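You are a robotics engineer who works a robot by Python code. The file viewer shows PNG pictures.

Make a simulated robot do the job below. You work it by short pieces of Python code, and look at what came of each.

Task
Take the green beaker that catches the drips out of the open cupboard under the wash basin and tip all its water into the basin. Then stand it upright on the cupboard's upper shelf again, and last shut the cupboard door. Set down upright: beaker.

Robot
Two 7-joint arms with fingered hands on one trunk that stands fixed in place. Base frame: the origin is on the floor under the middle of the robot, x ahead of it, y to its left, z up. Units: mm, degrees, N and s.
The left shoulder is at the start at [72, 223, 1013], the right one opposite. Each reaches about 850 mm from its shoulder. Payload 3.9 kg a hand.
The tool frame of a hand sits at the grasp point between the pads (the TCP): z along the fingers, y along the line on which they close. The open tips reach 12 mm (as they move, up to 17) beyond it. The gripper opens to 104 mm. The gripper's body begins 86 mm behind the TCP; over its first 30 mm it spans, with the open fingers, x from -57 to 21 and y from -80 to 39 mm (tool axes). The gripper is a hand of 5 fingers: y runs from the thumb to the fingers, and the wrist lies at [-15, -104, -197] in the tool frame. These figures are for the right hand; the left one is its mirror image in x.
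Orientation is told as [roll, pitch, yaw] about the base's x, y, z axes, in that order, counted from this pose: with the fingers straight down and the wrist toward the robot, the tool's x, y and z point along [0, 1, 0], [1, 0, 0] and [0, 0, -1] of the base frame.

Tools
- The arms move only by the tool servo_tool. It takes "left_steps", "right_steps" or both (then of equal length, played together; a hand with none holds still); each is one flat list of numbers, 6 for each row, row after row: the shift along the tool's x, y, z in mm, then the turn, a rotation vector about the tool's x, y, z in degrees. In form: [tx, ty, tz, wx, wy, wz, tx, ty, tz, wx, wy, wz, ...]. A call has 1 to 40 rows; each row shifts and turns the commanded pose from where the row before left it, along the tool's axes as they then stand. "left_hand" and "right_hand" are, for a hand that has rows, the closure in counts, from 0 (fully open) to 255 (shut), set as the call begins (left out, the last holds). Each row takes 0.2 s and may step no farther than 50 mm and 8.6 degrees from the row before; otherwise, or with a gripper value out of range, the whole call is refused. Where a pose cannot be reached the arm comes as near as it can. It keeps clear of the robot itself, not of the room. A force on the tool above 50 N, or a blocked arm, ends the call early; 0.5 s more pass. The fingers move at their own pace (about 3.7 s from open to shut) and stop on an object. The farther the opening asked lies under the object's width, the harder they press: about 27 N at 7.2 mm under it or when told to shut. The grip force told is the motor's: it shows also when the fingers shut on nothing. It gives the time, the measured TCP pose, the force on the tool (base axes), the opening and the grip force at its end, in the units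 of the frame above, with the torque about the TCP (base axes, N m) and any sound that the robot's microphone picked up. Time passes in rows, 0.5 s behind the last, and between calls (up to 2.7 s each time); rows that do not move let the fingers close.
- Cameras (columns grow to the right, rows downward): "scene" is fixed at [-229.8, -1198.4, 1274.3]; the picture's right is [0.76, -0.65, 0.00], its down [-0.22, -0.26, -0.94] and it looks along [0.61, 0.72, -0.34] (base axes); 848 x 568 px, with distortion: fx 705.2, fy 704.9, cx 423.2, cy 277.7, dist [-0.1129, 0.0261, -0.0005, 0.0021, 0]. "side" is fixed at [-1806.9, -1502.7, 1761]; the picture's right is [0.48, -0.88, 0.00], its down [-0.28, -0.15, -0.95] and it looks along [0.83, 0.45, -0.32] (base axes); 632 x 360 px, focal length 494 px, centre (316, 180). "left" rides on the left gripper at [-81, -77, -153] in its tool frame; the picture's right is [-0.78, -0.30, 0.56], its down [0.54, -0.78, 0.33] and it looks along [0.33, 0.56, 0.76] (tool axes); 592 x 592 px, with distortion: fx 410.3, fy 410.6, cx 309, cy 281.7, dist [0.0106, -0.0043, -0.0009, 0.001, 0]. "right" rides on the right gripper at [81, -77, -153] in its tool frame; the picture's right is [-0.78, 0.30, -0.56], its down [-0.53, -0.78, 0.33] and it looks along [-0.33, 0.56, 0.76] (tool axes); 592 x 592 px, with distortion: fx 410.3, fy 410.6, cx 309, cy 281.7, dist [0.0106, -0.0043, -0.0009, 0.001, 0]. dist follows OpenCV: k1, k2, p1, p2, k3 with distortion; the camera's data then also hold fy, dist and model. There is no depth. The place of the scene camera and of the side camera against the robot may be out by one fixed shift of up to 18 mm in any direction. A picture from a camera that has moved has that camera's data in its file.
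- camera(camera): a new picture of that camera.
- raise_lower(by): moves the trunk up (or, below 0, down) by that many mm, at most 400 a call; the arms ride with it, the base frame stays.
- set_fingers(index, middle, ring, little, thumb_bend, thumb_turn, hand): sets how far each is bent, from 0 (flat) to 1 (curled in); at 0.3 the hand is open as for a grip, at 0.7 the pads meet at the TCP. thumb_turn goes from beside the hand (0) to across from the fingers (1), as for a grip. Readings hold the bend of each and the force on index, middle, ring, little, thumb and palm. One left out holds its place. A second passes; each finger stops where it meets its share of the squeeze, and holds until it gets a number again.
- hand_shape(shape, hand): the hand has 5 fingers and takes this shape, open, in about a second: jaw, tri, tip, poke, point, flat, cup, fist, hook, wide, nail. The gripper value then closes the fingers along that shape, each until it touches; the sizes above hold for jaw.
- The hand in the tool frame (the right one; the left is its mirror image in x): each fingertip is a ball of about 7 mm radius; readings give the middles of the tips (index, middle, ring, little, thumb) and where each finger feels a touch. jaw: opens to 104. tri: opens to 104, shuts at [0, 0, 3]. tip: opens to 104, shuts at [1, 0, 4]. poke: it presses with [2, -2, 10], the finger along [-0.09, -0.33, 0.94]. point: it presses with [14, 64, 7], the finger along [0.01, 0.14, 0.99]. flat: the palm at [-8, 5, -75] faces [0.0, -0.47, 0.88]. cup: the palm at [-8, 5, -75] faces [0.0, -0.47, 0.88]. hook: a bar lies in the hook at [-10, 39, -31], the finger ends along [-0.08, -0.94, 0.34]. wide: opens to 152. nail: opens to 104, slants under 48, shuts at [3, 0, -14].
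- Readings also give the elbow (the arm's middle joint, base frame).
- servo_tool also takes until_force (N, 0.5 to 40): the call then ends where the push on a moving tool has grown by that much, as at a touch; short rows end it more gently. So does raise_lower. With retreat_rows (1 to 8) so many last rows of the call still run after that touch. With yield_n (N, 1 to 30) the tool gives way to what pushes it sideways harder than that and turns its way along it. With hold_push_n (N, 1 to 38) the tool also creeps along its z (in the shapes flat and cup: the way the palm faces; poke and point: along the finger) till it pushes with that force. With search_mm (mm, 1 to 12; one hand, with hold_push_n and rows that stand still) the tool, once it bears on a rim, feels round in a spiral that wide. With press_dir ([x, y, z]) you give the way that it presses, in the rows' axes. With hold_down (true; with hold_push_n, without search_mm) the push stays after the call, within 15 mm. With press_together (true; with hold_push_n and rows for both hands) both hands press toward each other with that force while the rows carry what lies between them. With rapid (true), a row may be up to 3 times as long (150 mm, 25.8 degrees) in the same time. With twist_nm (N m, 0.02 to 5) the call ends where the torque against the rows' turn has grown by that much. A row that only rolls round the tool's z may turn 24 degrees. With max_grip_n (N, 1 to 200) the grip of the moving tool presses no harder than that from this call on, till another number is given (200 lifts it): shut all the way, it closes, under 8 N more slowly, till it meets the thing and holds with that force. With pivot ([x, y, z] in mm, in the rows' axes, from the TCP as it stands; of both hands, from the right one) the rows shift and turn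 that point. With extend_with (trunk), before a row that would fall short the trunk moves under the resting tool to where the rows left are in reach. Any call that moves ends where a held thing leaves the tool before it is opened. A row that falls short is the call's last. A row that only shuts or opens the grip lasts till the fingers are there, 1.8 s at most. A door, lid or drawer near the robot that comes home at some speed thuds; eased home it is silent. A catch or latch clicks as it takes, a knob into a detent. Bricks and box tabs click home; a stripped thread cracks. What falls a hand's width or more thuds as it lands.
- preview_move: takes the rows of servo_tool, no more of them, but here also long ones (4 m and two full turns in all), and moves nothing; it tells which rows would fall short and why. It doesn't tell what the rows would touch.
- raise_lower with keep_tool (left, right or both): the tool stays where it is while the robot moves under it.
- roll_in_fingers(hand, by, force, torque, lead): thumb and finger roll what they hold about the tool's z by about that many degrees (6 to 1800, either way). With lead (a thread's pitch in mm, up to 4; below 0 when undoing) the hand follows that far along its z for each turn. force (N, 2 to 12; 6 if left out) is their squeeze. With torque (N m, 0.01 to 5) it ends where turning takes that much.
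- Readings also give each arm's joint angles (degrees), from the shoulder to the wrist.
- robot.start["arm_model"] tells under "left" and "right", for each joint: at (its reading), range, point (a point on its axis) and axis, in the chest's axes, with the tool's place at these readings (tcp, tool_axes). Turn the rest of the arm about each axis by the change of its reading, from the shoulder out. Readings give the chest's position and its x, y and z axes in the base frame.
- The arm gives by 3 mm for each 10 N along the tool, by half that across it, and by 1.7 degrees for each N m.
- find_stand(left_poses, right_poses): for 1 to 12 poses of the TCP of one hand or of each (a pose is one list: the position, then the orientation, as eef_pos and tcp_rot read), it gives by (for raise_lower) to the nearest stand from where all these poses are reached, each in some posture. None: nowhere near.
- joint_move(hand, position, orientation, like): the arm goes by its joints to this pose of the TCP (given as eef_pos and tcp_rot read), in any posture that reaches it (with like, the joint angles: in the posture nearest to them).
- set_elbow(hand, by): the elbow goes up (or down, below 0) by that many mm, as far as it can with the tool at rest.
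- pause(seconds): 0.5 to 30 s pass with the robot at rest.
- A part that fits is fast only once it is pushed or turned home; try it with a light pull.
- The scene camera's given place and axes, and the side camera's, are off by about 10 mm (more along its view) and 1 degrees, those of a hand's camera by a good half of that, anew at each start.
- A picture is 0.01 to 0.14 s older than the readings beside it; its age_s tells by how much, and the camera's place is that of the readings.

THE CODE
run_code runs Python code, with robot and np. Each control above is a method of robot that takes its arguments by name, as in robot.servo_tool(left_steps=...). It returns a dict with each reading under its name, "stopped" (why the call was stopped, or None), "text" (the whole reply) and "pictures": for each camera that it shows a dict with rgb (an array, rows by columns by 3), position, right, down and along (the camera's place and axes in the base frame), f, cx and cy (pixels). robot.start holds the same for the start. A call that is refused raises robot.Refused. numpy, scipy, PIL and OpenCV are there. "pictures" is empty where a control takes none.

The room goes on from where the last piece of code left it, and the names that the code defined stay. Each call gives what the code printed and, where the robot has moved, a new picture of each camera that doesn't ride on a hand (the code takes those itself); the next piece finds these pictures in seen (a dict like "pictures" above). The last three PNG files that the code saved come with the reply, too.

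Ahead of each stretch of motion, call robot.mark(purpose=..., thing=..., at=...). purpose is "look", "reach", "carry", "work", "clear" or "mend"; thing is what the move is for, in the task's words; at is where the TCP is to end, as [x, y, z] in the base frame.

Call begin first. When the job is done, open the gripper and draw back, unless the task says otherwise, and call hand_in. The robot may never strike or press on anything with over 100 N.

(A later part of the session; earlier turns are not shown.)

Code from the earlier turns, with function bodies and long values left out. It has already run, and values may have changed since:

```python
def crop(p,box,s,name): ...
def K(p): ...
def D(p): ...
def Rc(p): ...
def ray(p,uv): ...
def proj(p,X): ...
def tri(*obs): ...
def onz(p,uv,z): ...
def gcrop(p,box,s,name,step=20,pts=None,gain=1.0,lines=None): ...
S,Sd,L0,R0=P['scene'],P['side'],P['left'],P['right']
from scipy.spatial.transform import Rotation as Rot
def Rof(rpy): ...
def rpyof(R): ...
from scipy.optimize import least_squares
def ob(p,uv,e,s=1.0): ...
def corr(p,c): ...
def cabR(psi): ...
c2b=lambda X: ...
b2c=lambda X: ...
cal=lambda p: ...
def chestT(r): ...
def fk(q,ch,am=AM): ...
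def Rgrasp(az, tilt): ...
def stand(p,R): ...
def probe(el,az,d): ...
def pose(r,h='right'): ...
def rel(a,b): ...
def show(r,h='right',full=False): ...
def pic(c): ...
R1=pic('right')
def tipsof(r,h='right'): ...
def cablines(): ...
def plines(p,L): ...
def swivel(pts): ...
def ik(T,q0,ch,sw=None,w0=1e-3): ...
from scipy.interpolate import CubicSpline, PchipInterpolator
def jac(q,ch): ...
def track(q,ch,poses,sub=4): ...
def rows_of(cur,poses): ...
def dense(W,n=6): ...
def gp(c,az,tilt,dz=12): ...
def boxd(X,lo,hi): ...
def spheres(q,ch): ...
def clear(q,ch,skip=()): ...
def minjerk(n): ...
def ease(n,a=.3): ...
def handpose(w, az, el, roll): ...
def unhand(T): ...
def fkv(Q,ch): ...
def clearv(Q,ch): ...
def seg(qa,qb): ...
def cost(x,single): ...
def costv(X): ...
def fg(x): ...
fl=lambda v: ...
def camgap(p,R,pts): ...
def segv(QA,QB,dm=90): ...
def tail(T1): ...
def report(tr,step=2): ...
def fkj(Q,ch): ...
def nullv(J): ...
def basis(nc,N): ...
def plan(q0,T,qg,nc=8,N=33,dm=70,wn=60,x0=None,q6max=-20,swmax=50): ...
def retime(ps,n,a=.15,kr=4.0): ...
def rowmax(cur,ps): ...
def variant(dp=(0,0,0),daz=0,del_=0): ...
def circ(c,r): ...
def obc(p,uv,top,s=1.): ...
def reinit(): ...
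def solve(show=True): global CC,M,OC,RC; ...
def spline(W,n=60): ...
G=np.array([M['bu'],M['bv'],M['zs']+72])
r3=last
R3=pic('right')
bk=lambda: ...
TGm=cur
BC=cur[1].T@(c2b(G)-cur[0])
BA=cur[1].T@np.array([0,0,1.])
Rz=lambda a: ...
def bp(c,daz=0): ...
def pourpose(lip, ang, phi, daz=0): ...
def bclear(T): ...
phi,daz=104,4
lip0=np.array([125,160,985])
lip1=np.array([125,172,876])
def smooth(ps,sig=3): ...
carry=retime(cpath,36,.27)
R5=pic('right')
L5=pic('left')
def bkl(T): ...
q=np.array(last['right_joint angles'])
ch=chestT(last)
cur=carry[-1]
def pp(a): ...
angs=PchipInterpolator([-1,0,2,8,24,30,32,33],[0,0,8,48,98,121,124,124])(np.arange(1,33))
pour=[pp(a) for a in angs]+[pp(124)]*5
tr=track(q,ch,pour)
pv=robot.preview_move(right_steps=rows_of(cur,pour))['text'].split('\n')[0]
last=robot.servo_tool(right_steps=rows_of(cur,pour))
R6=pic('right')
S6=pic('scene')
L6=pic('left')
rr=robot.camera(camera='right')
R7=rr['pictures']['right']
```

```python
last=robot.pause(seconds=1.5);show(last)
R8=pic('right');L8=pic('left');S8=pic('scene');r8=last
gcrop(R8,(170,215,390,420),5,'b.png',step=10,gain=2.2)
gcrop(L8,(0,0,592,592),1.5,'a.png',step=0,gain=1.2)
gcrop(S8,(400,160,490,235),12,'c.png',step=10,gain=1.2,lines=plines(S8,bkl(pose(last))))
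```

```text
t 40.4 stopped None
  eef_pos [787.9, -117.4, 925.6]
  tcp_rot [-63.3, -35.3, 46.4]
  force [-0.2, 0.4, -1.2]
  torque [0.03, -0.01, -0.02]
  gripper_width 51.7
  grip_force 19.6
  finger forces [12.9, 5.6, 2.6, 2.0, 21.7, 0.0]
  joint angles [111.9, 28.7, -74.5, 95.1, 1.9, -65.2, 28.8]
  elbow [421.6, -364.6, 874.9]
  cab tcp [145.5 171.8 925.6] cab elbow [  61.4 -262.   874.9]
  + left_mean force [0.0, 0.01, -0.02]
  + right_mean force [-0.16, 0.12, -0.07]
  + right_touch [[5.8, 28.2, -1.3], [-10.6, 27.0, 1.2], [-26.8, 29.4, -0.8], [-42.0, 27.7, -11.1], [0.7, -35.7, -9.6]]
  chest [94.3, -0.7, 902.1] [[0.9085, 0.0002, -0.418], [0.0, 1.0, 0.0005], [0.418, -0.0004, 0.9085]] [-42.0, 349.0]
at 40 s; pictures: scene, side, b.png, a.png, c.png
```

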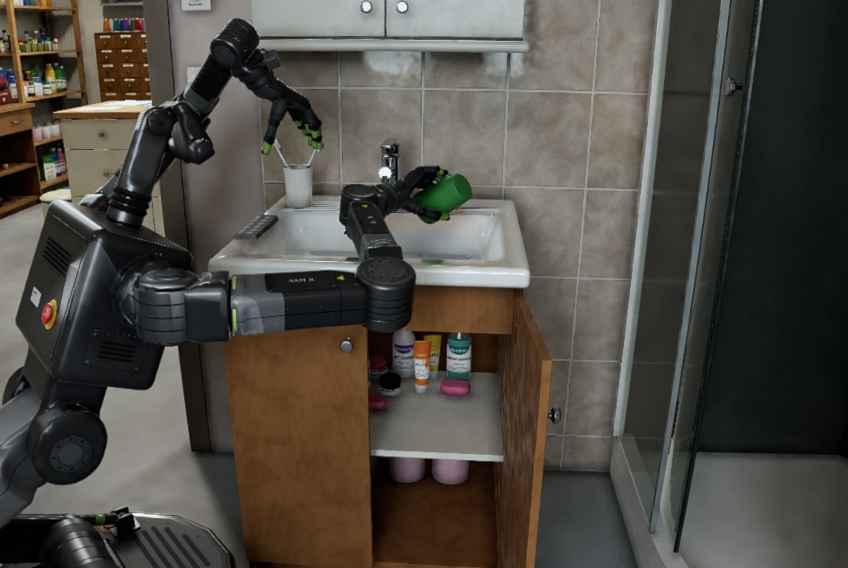

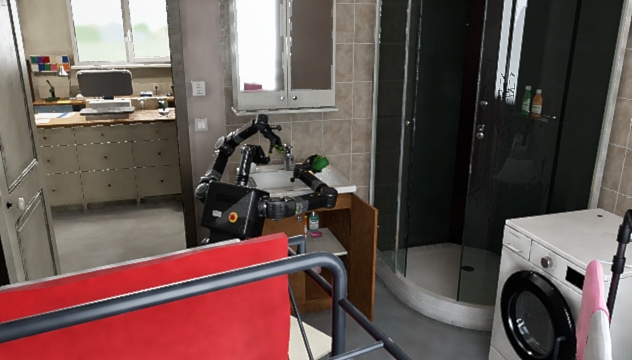

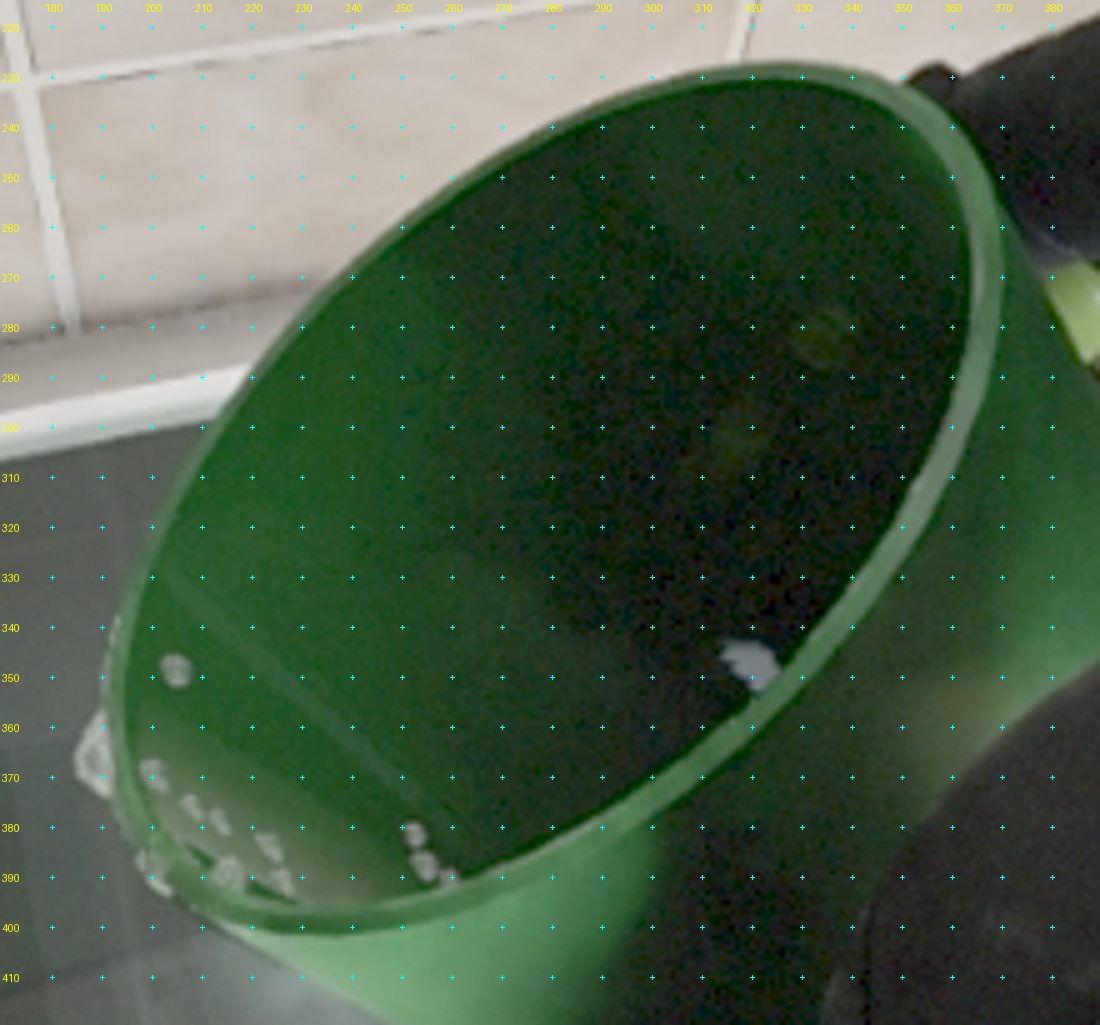

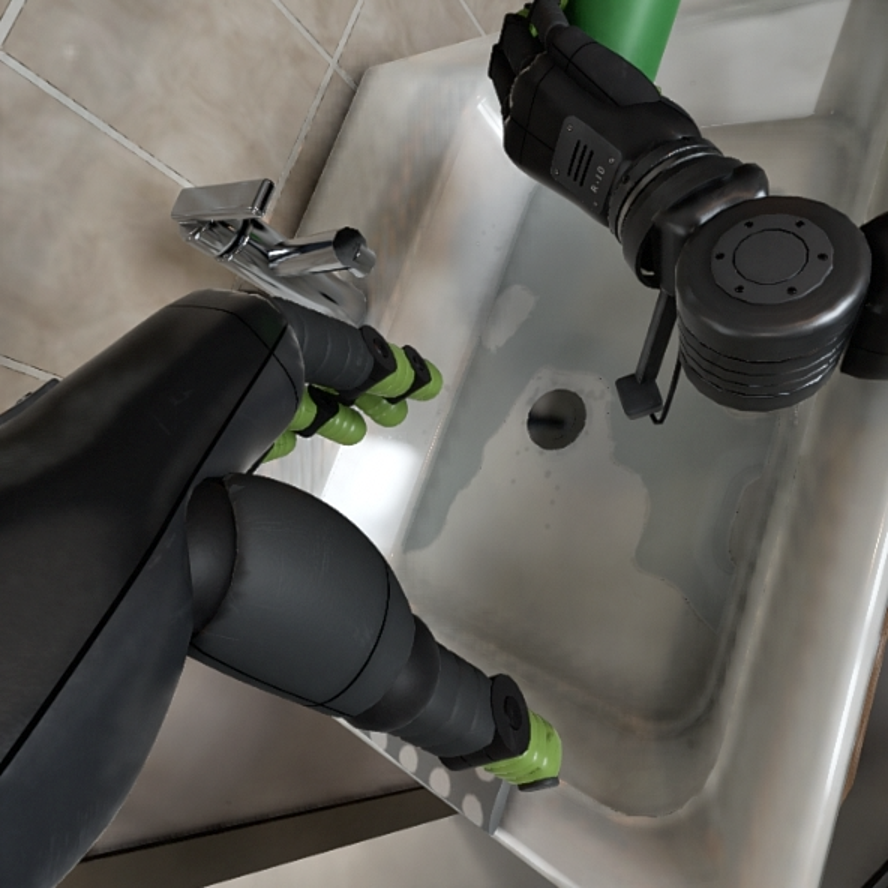

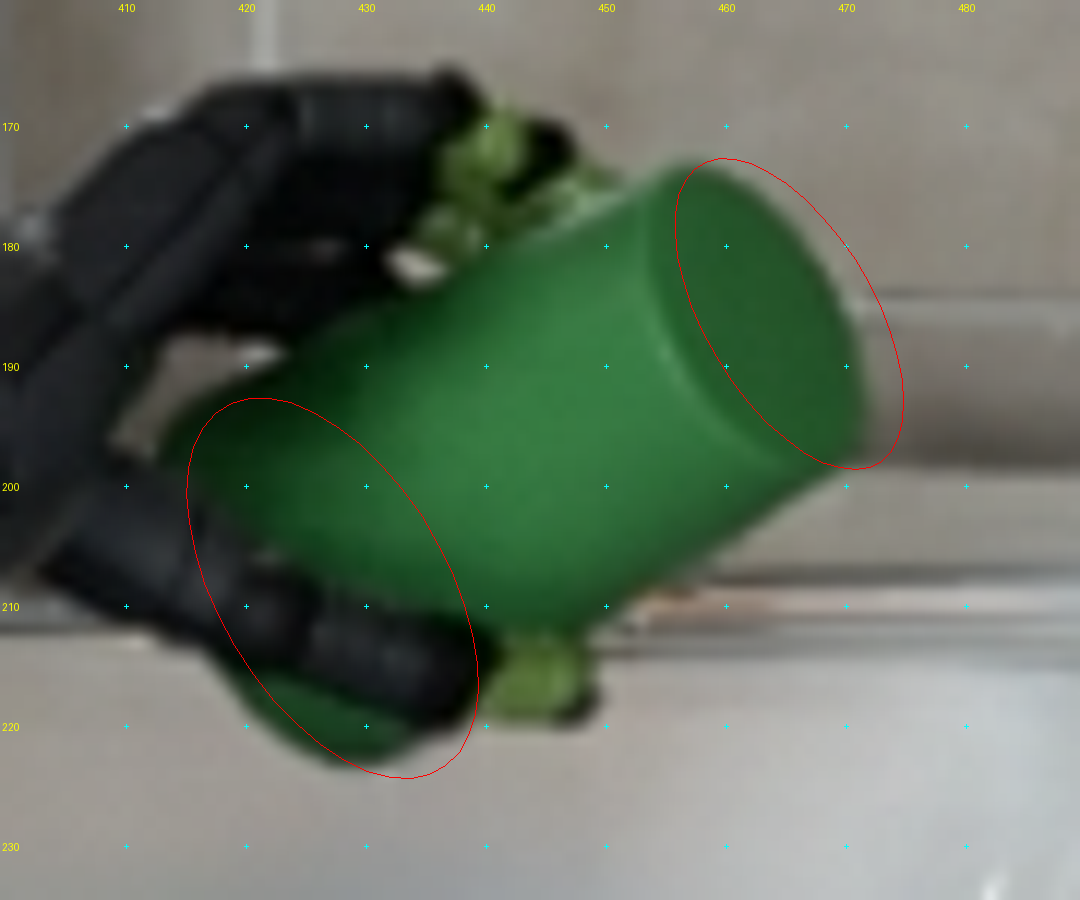

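```python
q=np.array(last['right_joint angles']);ch=chestT(last);cur=pour[-1]
def fitb(p,T,rim,bot):
    pc=cal(p);a=np.linspace(0,2*np.pi,1500)
    def res(x):
        ax=BA+np.array([0,x[3],x[4]]);ax/=np.linalg.norm(ax);e1=np.cross(ax,[0,1,0]);e1/=np.linalg.norm(e1);e2=np.cross(ax,e1);r=[]
        for h,rad,U in((37,38.1,rim),(-72,30,bot)):
            uv=proj(pc,T[0]+(BC+x[:3]+ax*h+rad*(np.outer(np.cos(a),e1)+np.outer(np.sin(a),e2)))@T[1].T)
            for u_ in U:
                i=np.linalg.norm(uv[:-1]-u_,axis=1).argmin();t=uv[i+1]-uv[i];t/=np.linalg.norm(t);d=np.array(u_)-uv[i];r.append(t[0]*d[1]-t[1]*d[0])
        return np.r_[r,x[:3]/10,x[3:]*10]
    s=least_squares(res,np.zeros(5));x=s.x;ax=BA+np.array([0,x[3],x[4]]);ax/=np.linalg.norm(ax)
    print(x.round(3),s.fun.round(1),'tilt',np.degrees(np.arccos(ax@BA)),'shift in cab',(TGm[1]@x[:3])@RC,(TGm[1]@ax)@RC);return BC+x[:3],ax
BC2,BA2=fitb(R8,pose(r8),[(326,226.7),(357,237.5),(369.7,270),(357,315),(324,358),(280,391),(235,401.7),(207,394),(191.5,355),(200,320),(221,285.5),(260,250),(295,232)],[(398,497.7),(420,491),(435,482),(445,469.5)])
Rfix=Rot.align_vectors([[0,0,1]],[TGm[1]@BA2])[0].as_matrix()
def bp2(c,daz=0):
    R=Rz(daz)@Rfix@TGm[1];return c2b(c)-R@BC2,R
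def withc(T,c): return c2b(c)-T[1]@BC2,T[1]
print(b2c(cur[0]+cur[1]@BC2))
W=[cur,withc(pp(90),[146,155,938]),withc(pp(55),[148,135,950]),withc(pp(22),[148,70,962]),bp2([147,-55,964],3),bp2([152,-126,880],1),bp2([158,-124,720]),bp2([163,-65,580]),bp2(G+[10,-90,54]),bp2(G+[1,-10,24]),bp2(G+[0,0,9])]
def spline2(W,n=240,kr=3):
    Pp=np.array([T[0] for T in W]);Rr=Rot.from_matrix([T[1] for T in W])
    s=np.r_[0,np.cumsum(np.hypot(np.linalg.norm(np.diff(Pp,axis=0),axis=1),kr*np.degrees((Rr[:-1].inv()*Rr[1:]).magnitude())))];s/=s[-1];u=np.linspace(0,1,n)
    rv=Rot.from_matrix([T[1]@W[0][1].T for T in W]).as_rotvec()
    return list(zip(PchipInterpolator(s,Pp)(u),Rot.from_rotvec(PchipInterpolator(s,rv)(u)).as_matrix()@W[0][1]))
back=retime(smooth(spline2(W),2),40,.15,5)
tr=track(q,ch,dense([cur]+back,2));report(tr,8);print([bclear(T)[0] for T in back],rowmax(cur,back),min(clear(t[0],ch)[0] for t in tr))
print(np.linalg.norm(np.array(rows_of(cur,back)).reshape(-1,6)[:,:3],axis=1).round())
print(robot.preview_move(right_steps=rows_of(cur,back))['text'].split('\n')[0])
```

```text
[-6.920e-01 -3.662e+00 -6.618e+00  3.000e-02 -2.000e-03] [-0.3 -1.1 -0.7  0.1  0.1  1.3 -0.5 -1.1 -1.4  0.2  1.3  1.1  0.7  0.8
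 -0.1  0.7 -0.  -0.1 -0.4 -0.7  0.3 -0. ] tilt 1.7035586002825116 shift in cab [-1.85966331 -7.18241558  1.62248024] [0.02921411 0.00550537 0.99955802]
[127.92189798 162.52721334 932.0309054 ]
7 [111.  29. -70.  94.   7. -65.  34.] 0.1 sw 75 elb [  63. -260.  873.] tcp [151. 170. 927.] (45, 'rimF', 19) self [84.]
15 [108.  30. -58.  91.  21. -64.  46.] 0.1 sw 65 elb [  65. -268.  861.] tcp [159. 163. 929.] (69, 'rimF', 19) self [84.]
23 [103.  32. -46.  92.  34. -66.  60.] 0.2 sw 55 elb [  68. -284.  844.] tcp [153. 144. 940.] (85, 'rimF', 3) self [91.]
31 [ 95.  40. -32.  99.  50. -67.  75.] 0.0 sw 46 elb [  72. -336.  815.] tcp [148.  84. 953.] (81, 'rimF', 3) self [162.]
39 [ 76.  57. -12. 111.  69. -63.  86.] 0.0 sw 46 elb [  56. -452.  789.] tcp [145. -35. 957.] (70, 'rimF', 2) self [241.]
47 [ 30.  58.  18. 120.  72. -49.  74.] 0.0 sw 51 elb [ -23. -544.  721.] tcp [ 152. -108.  833.] (45, 'rimF', 0) self [253.]
55 [ 19.  45.  10. 111.  71. -33.  53.] 0.0 sw 52 elb [ -83. -538.  658.] tcp [159. -99. 675.] (66, 'door', 5) self [208.]
63 [ 32.  32.  -8.  88.  74. -21.  32.] 0.0 sw 42 elb [ -88. -451.  611.] tcp [163. -10. 549.] (56, 'side', 1) self [174.]
71 [ 51.  15. -19.  59.  82. -14.  13.] 0.1 sw 27 elb [ -80. -312.  609.] tcp [155. 134. 495.] (46, 'apron', 14) self [152.]
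79 [ 58.   2.  -6.  39. 102. -18. -25.] 0.1 sw 7 elb [ -98. -236.  626.] tcp [149. 180. 464.] (28, 'ldoor', 20) self [137.]
[90, 92, 95, 96, 87, 78, 70, 65, 63, 64, 66, 65, 58, 51, 44, 39, 37, 39, 41, 42, 31, 42, 52, 51, 48, 48, 64, 72, 62, 68, 87, 89, 76, 62, 48, 38, 28, 16, 8, 6] (np.float64(39.7), np.float64(7.93)) (28, 'ldoor', 20)
[ 0.  1.  2.  3.  3.  3.  3.  3.  4.  5.  6.  8. 11. 14. 17. 21. 25. 28.
 31. 36. 39. 39. 39. 40. 40. 40. 40. 40. 40. 40. 40. 40. 40. 40. 39. 35.
 28. 19.  9.  2.]
every row is in reach
at 40 s; pictures: scene, side
```

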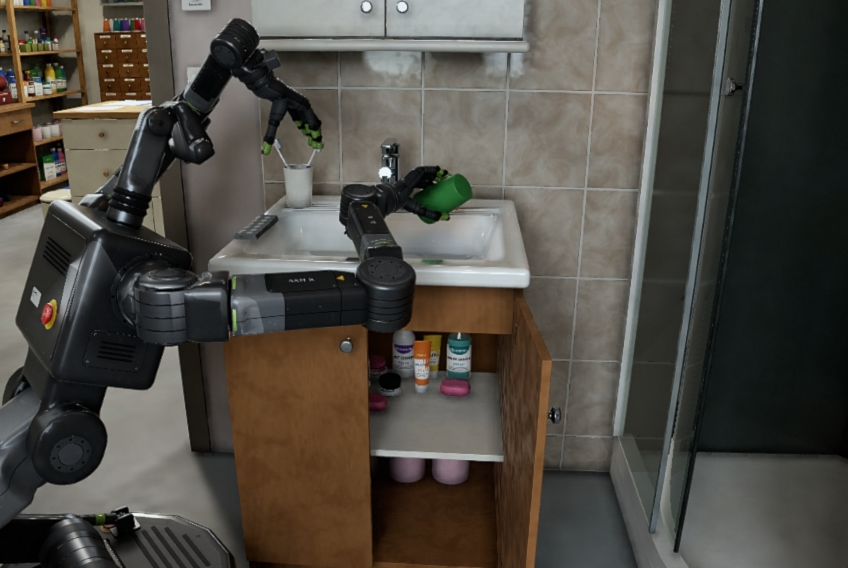

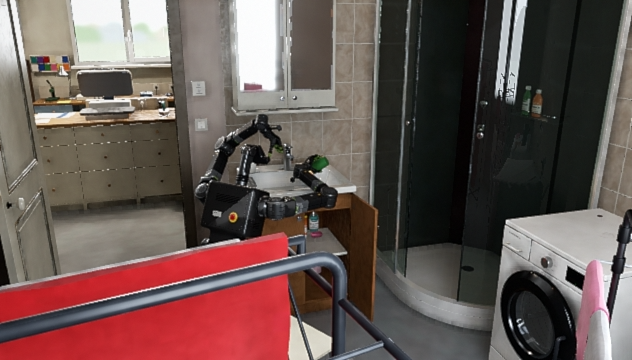

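```python
G2=G+[0,-2.5,0]
W=[cur,withc(pp(90),[140,155,940]),withc(pp(55),[146,135,955]),withc(pp(22),[148,70,970]),bp2([147,-62,972],3),bp2([152,-136,885],1),bp2([158,-130,720]),bp2([161,-68,578]),bp2(G2+[8,-90,54]),bp2(G2+[1,-10,24]),bp2(G2+[0,0,9])]
back=retime(smooth(spline2(W),2),40,.15,5)
print([bclear(T)[0] for T in back],rowmax(cur,back))
pv=robot.preview_move(right_steps=rows_of(cur,back))['text'].split('\n')[0];print(pv);assert pv.startswith('every')
robot.mark(purpose='carry',thing='green beaker',at=fl(bp2(G2)[0].round()))
last=robot.servo_tool(right_steps=rows_of(cur,back));show(last);print(back[-1][0],rpyof(back[-1][1]))
r9=last;R9=pic('right');S9=pic('scene')
BC0,BA0=BC,BA;BC,BA=BC2,BA2
gcrop(R9,(0,100,592,592),2,'a.png',step=0,lines=plines(R9,bkl(pose(last))),gain=1.6)
gcrop(S9,(380,340,520,470),6,'b.png',gain=1.6,lines=plines(S9,bkl(pose(last))))
T=pose(last);print('base of beaker',b2c(T[0]+T[1]@(BC-72*BA)),(T[1]@BA)@RC)
```

```text
[90, 91, 93, 97, 90, 81, 75, 70, 69, 69, 71, 68, 62, 56, 50, 46, 45, 47, 49, 50, 42, 53, 62, 60, 56, 55, 67, 78, 67, 70, 88, 93, 77, 62, 48, 38, 28, 16, 8, 6] (np.float64(40.2), np.float64(8.03))
every row is in reach
t 49.7 stopped None
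  eef_pos [795.5, -114.9, 461.9]
  tcp_rot [69.7, -1.7, -30.1]
  force [-0.2, -0.9, -0.7]
  torque [-0.01, 0.02, -0.01]
  gripper_width 51.8
  grip_force 20.0
  finger forces [12.8, 5.6, 2.5, 2.0, 21.6, 0.0]
  joint angles [57.6, 2.4, -5.8, 40.3, 99.1, -18.1, -22.9]
  elbow [322.0, -233.6, 622.8]
  cab tcp [149.1 178.9 461.9] cab elbow [-101.7 -239.9  622.8]
  + right_touch [[5.4, 28.4, -2.1], [-10.9, 26.8, 0.7], [-26.7, 29.1, -0.3], [-42.5, 28.3, -11.1], [1.4, -35.8, -9.9]]
  + right joints allow a turn about the tool's z of [0.0, 0.0]
  chest [93.9, -0.6, 902.3] [[0.9087, 0.0001, -0.4174], [0.0, 1.0, 0.0003], [0.4174, -0.0003, 0.9087]] [-42.0, 349.0]
[ 794.77960573 -115.70932414  463.55335714] [ 69.66823984  -1.89845761 -29.89758701]
base of beaker [149.62062241 160.45250005 396.11552701] [3.48968829e-03 3.55637510e-04 9.99993848e-01]
at 50 s; pictures: scene, side, a.png, b.png
```

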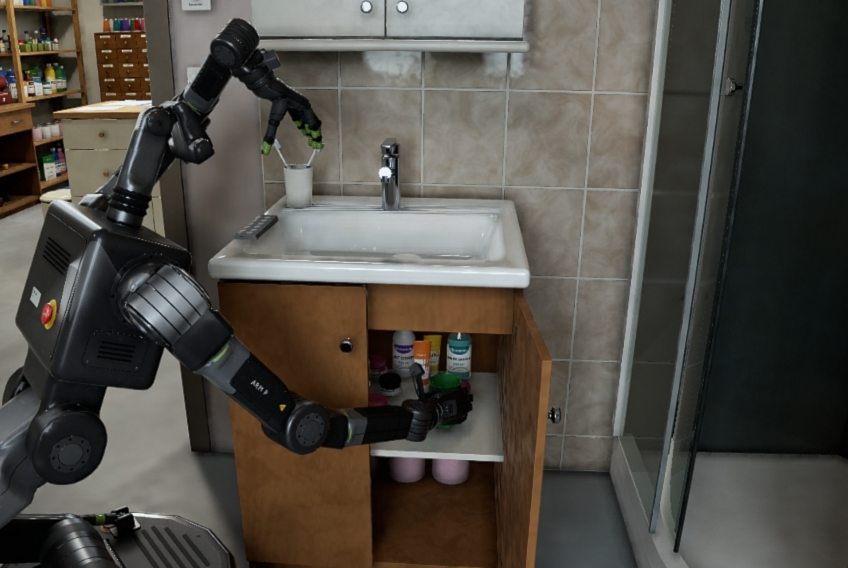

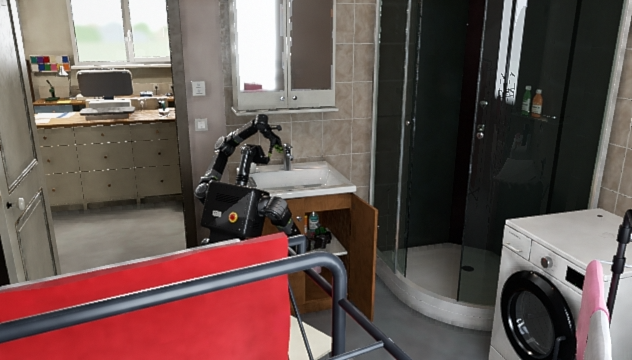

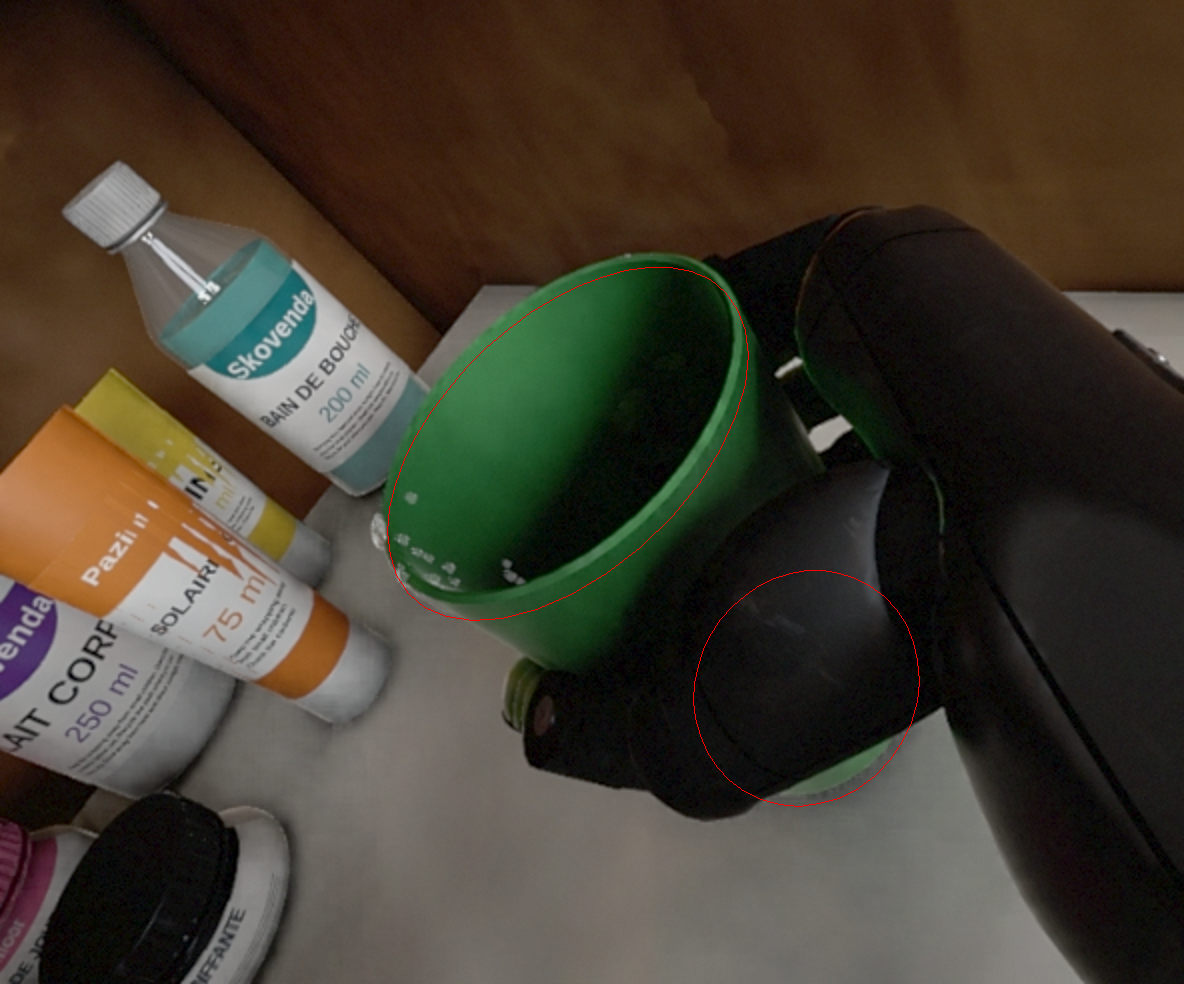

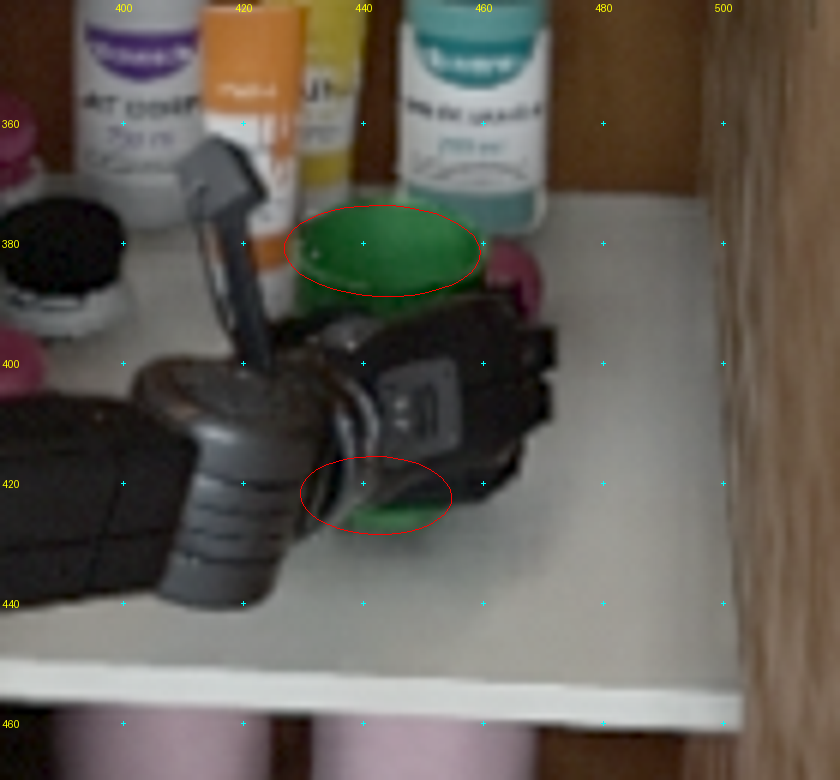

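```python
BC,BA=BC0,BA0
rim9=[(326,226.7),(357,237.5),(369.7,270),(357,315),(324,358),(280,391),(235,401.7),(207,394),(191.5,355),(200,320),(221,285.5),(260,250),(295,232)];bot9=[(398,497.7),(420,491),(435,482),(445,469.5)]
c9,a9=fitb(R9,pose(r9),rim9,bot9)
T=pose(r9);print('now: base',b2c(T[0]+T[1]@(c9-72*a9)),'axis',(T[1]@a9)@RC)
gcrop(R9,(170,215,460,510),4,'a.png',step=10,gain=2,pts=rim9+bot9)
gcrop(R3,(170,215,460,510),4,'b.png',step=10,gain=2)
```

```text
[ 1.638e+00 -2.139e+00 -6.970e+00  2.800e-02 -4.000e-03] [-0.3 -1.1 -0.7  0.1  0.1  1.3 -0.5 -1.1 -1.4  0.2  1.3  1.1  0.7  0.8
 -0.1  0.7 -0.   0.2 -0.2 -0.7  0.3 -0. ] tilt 1.5925421856801183 shift in cab [-0.52084562 -6.32998515  3.93631966] [0.02760263 0.00323473 0.99961374]
now: base [151.01901747 161.45152436 398.46720749] axis [ 0.00186948 -0.00190947  0.99999643]
at 50 s; pictures: a.png, b.png
```

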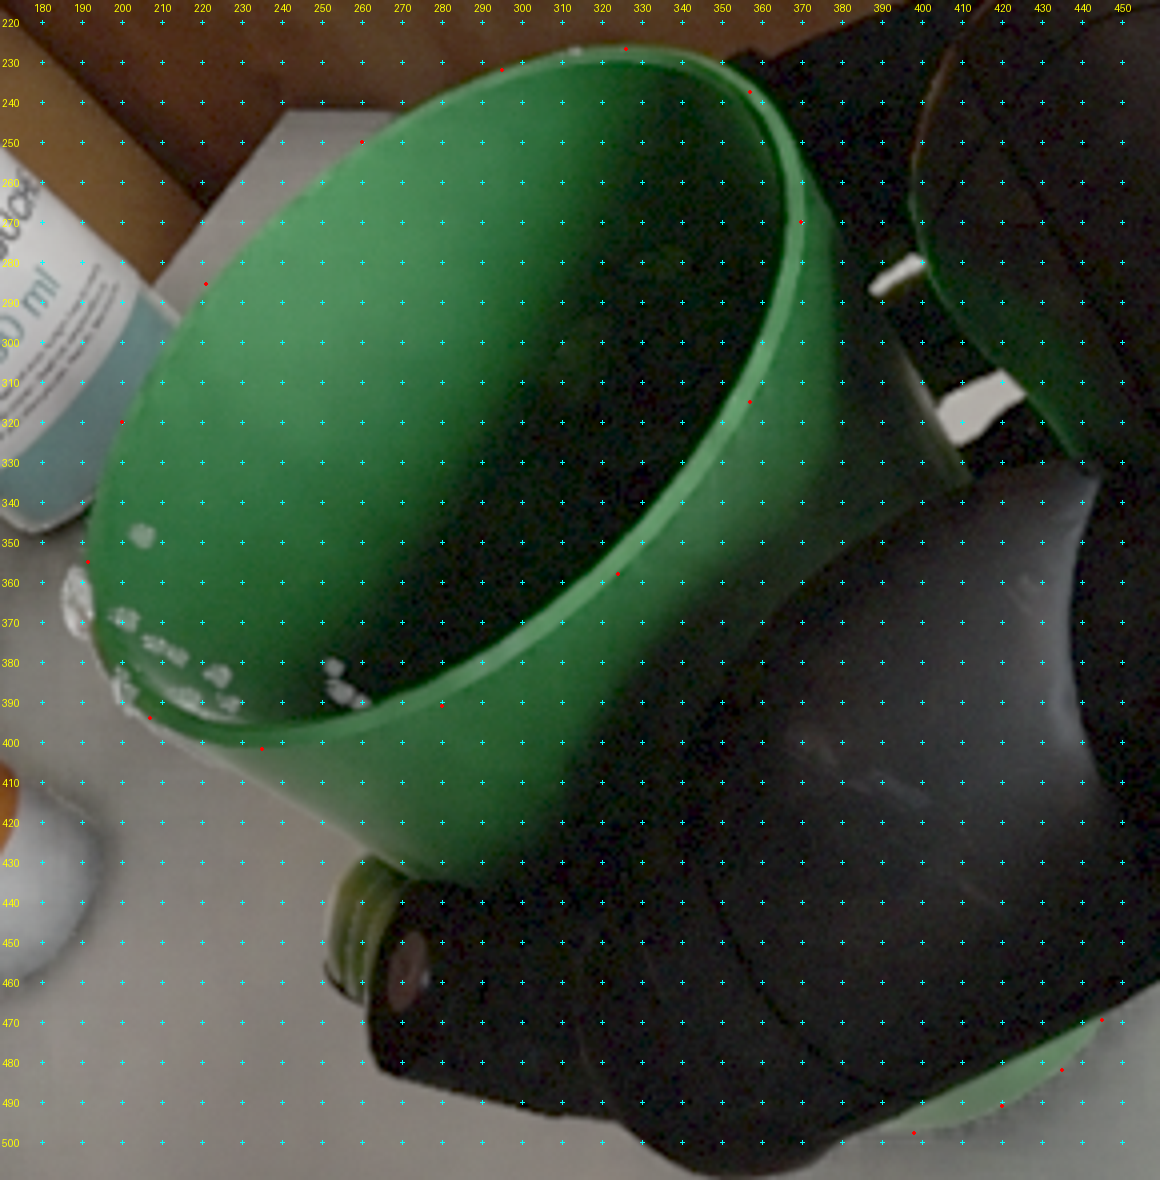

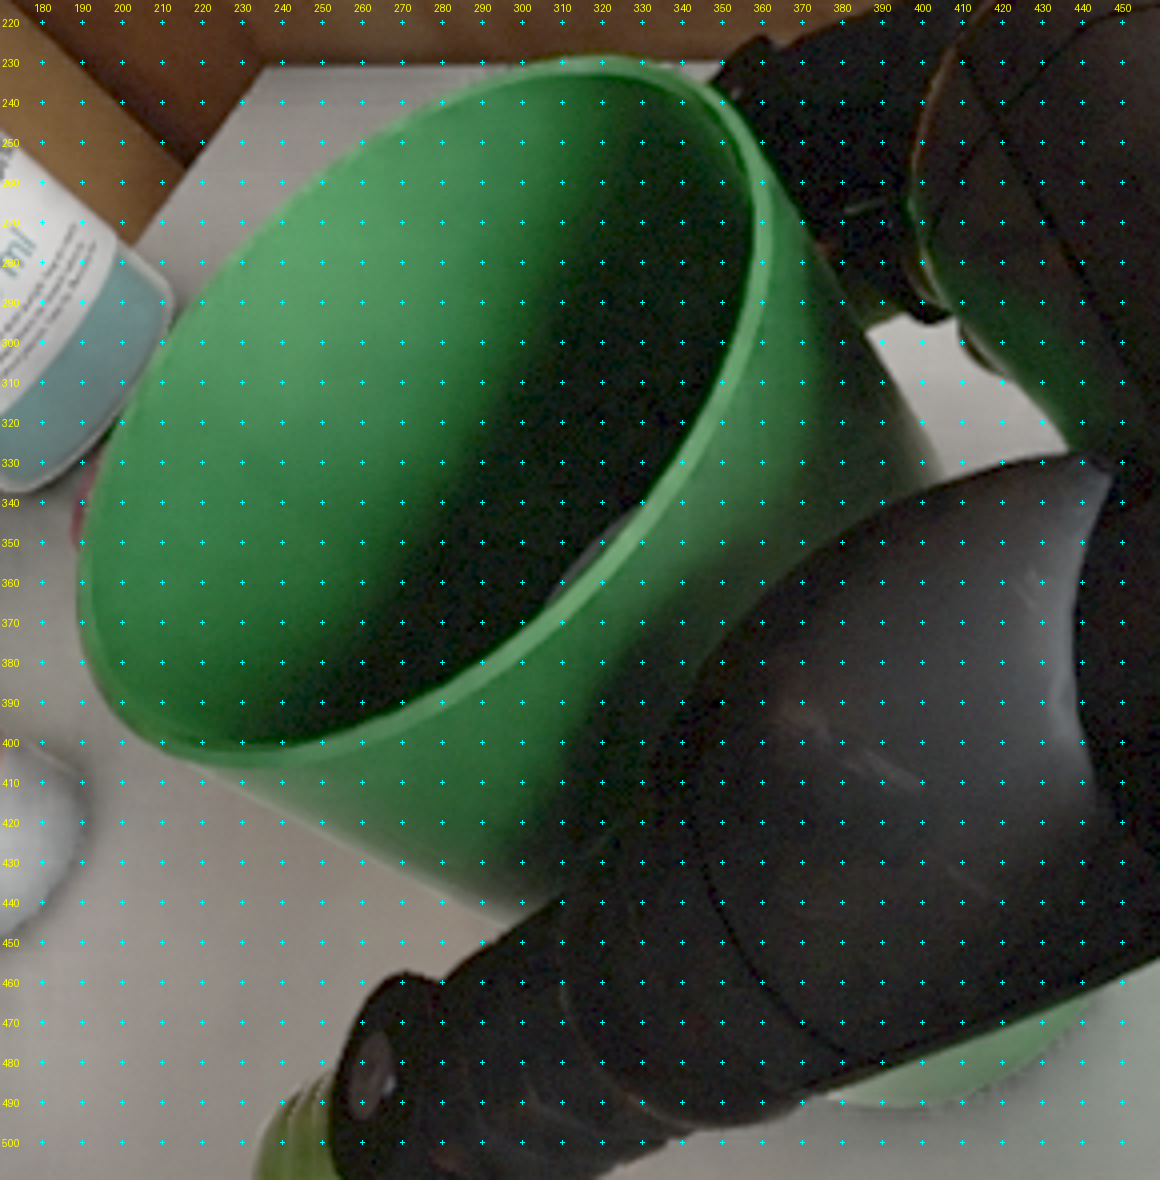

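```python
c3,a3=fitb(R3,pose(r3),[(318,228),(362.5,275),(331,346),(280,395),(233,406),(188.5,360),(222,283),(260,249)],[(392,491.5),(420,484),(440,467)])
T=pose(r3);print('before: base',b2c(T[0]+T[1]@(c3-72*a3)),'axis',(T[1]@a3)@RC)
BC,BA=c9,a9
cur=pose(last)
ps=[(cur[0]+[0,0,-d],cur[1]) for d in np.cumsum([2,2.5,2]+[1]*9)]
robot.mark(purpose='carry',thing='green beaker',at=fl((cur[0]+[0,0,-9]).round()))
last=robot.servo_tool(right_steps=rows_of(cur,ps),until_force=3);show(last)
T=pose(last);print('base',b2c(T[0]+T[1]@(BC-72*BA)))
```

```text
[ 1.247 -1.836 -2.406 -0.007  0.003] [-0.  -0.2 -1.3  2.4 -1.3 -0.8  0.7  0.4  0.7 -0.1 -0.1  0.1 -0.2 -0.2
 -0.1  0. ] tilt 0.4144824485857566 shift in cab [-1.30252542 -2.24469793  1.99484478] [-0.00714266  0.00114604  0.99997383]
before: base [148.55502595 159.72071982 390.64032507] axis [-5.00283960e-03 -8.41289786e-05  9.99987482e-01]
t 52.0 stopped stopped in row 9 (right hand): the force on the tool changed by as much as was asked; the commanded pose now lies on the row's line, as far along as the tool got
  eef_pos [795.9, -116.8, 454.8]
  tcp_rot [69.7, -1.8, -30.1]
  force [0.9, 0.1, 1.8]
  torque [-0.06, -0.01, 0.03]
  gripper_width 51.1
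  grip_force 19.9
  finger forces [12.8, 5.5, 2.5, 2.0, 21.5, 0.0]
  joint angles [58.7, 1.0, -1.9, 36.6, 101.8, -19.9, -29.9]
  elbow [326.3, -226.7, 626.4]
  cab tcp [150.8 177.9 454.8] cab elbow [-103.5 -231.9  626.4]
  + right_touch [[5.9, 28.2, -2.4], [-11.2, 27.8, 0.9], [-27.2, 28.7, 0.1], [-42.3, 28.2, -11.2], [0.8, -35.3, -9.9]]
  + right joints allow a turn about the tool's z of [0.0, 0.0]
  + stopped in row 9 (right hand) the force on the tool changed by as much as was asked; the commanded pose now lies on the row's line, as far along as the tool got
  chest [93.8, -0.4, 902.1] [[0.9088, 0.0001, -0.4171], [0.0, 1.0, 0.0002], [0.4171, -0.0002, 0.9088]] [-43.0, 348.0]
base [152.75246915 160.41952354 391.36264772]
at 52 s; pictures: scene, side
```

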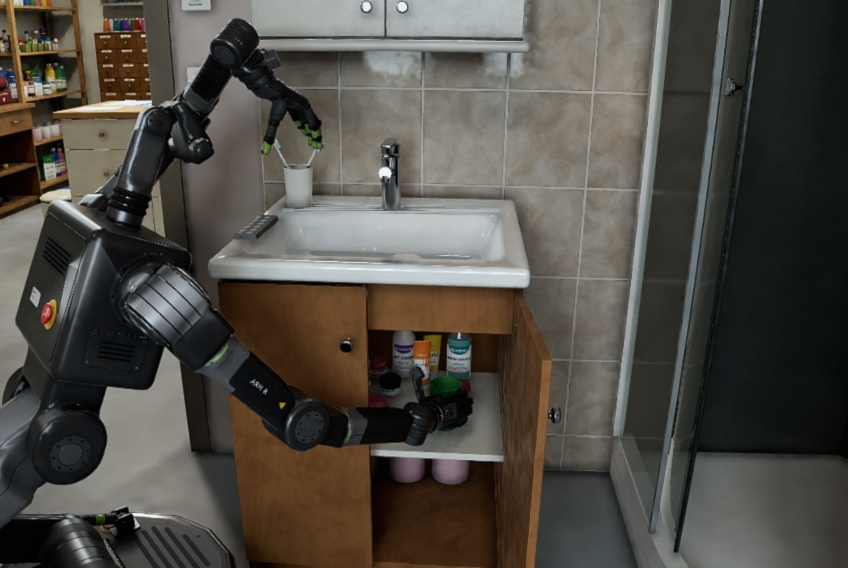

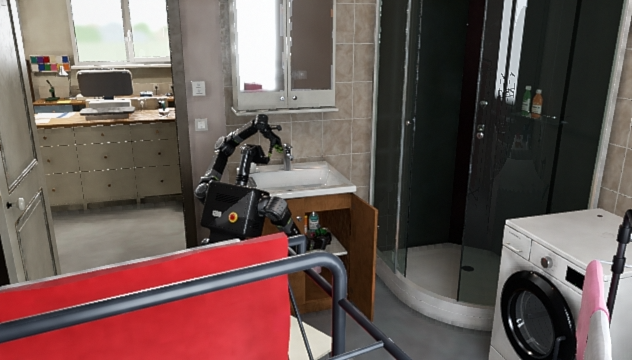

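```python
robot.mark(purpose='clear',thing='green beaker',at=fl(np.round(last['right_eef_pos'])))
last=robot.servo_tool(right_steps=[0.]*6,right_hand=0);show(last);print(last['right_fingertips'])
r10=last;R10=pic('right')
gcrop(R10,(0,100,592,592),1.8,'a.png',step=0,lines=plines(R10,bk()),gain=1.6)
for nm,p,uv in[('outer hinge end',R0,(264,226)),('inner hinge end',R0,(256.5,227)),('outer free',R0,(332.5,378.5)),('inner free',R0,(324,383)),('outer hinge end',R1,(323,177.5)),('inner hinge',R1,(312,178.5)),('outer mid',R1,(389,340))]:
    print(nm,b2c(onz(cal(p),uv,M['zt'])).round(1))
```

```text
t 54.0 stopped None
  eef_pos [795.8, -116.9, 454.5]
  tcp_rot [69.7, -1.7, -30.1]
  force [0.5, -0.3, -0.3]
  torque [-0.02, 0.01, 0.0]
  gripper_width 99.1
  grip_force 0.0
  finger forces [0.0, 0.1, 0.0, 0.1, 0.0, 0.0]
  joint angles [58.7, 1.1, -1.9, 36.6, 101.8, -20.0, -29.8]
  elbow [326.3, -226.7, 626.4]
  cab tcp [150.8 177.7 454.5] cab elbow [-103.5 -231.9  626.4]
  + left_mean force [-0.04, 0.02, 0.16]
  + right_mean force [0.04, 0.03, 0.64]
  + right joints allow a turn about the tool's z of [0.0, 0.0]
  chest [94.0, -0.5, 902.1] [[0.9087, 0.0001, -0.4174], [0.0, 1.0, 0.0003], [0.4174, -0.0003, 0.9087]] [-43.0, 348.0]
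[[5.8, 58.2, 2.6], [-10.7, 59.0, 3.8], [-28.2, 60.0, 1.3], [-42.9, 57.4, -19.1], [0.8, -59.7, 2.2]]
outer hinge end [303.9 -31.9 796.8]
inner hinge end [288.2 -32.2 796.8]
outer free [ 330.1 -316.4  796.8]
inner free [ 310.2 -317.4  796.8]
outer hinge end [305.5 -29.7 796.8]
inner hinge [286.4 -30.  796.8]
outer mid [ 327.1 -267.3  796.8]
at 54 s; pictures: scene, side, a.png
```

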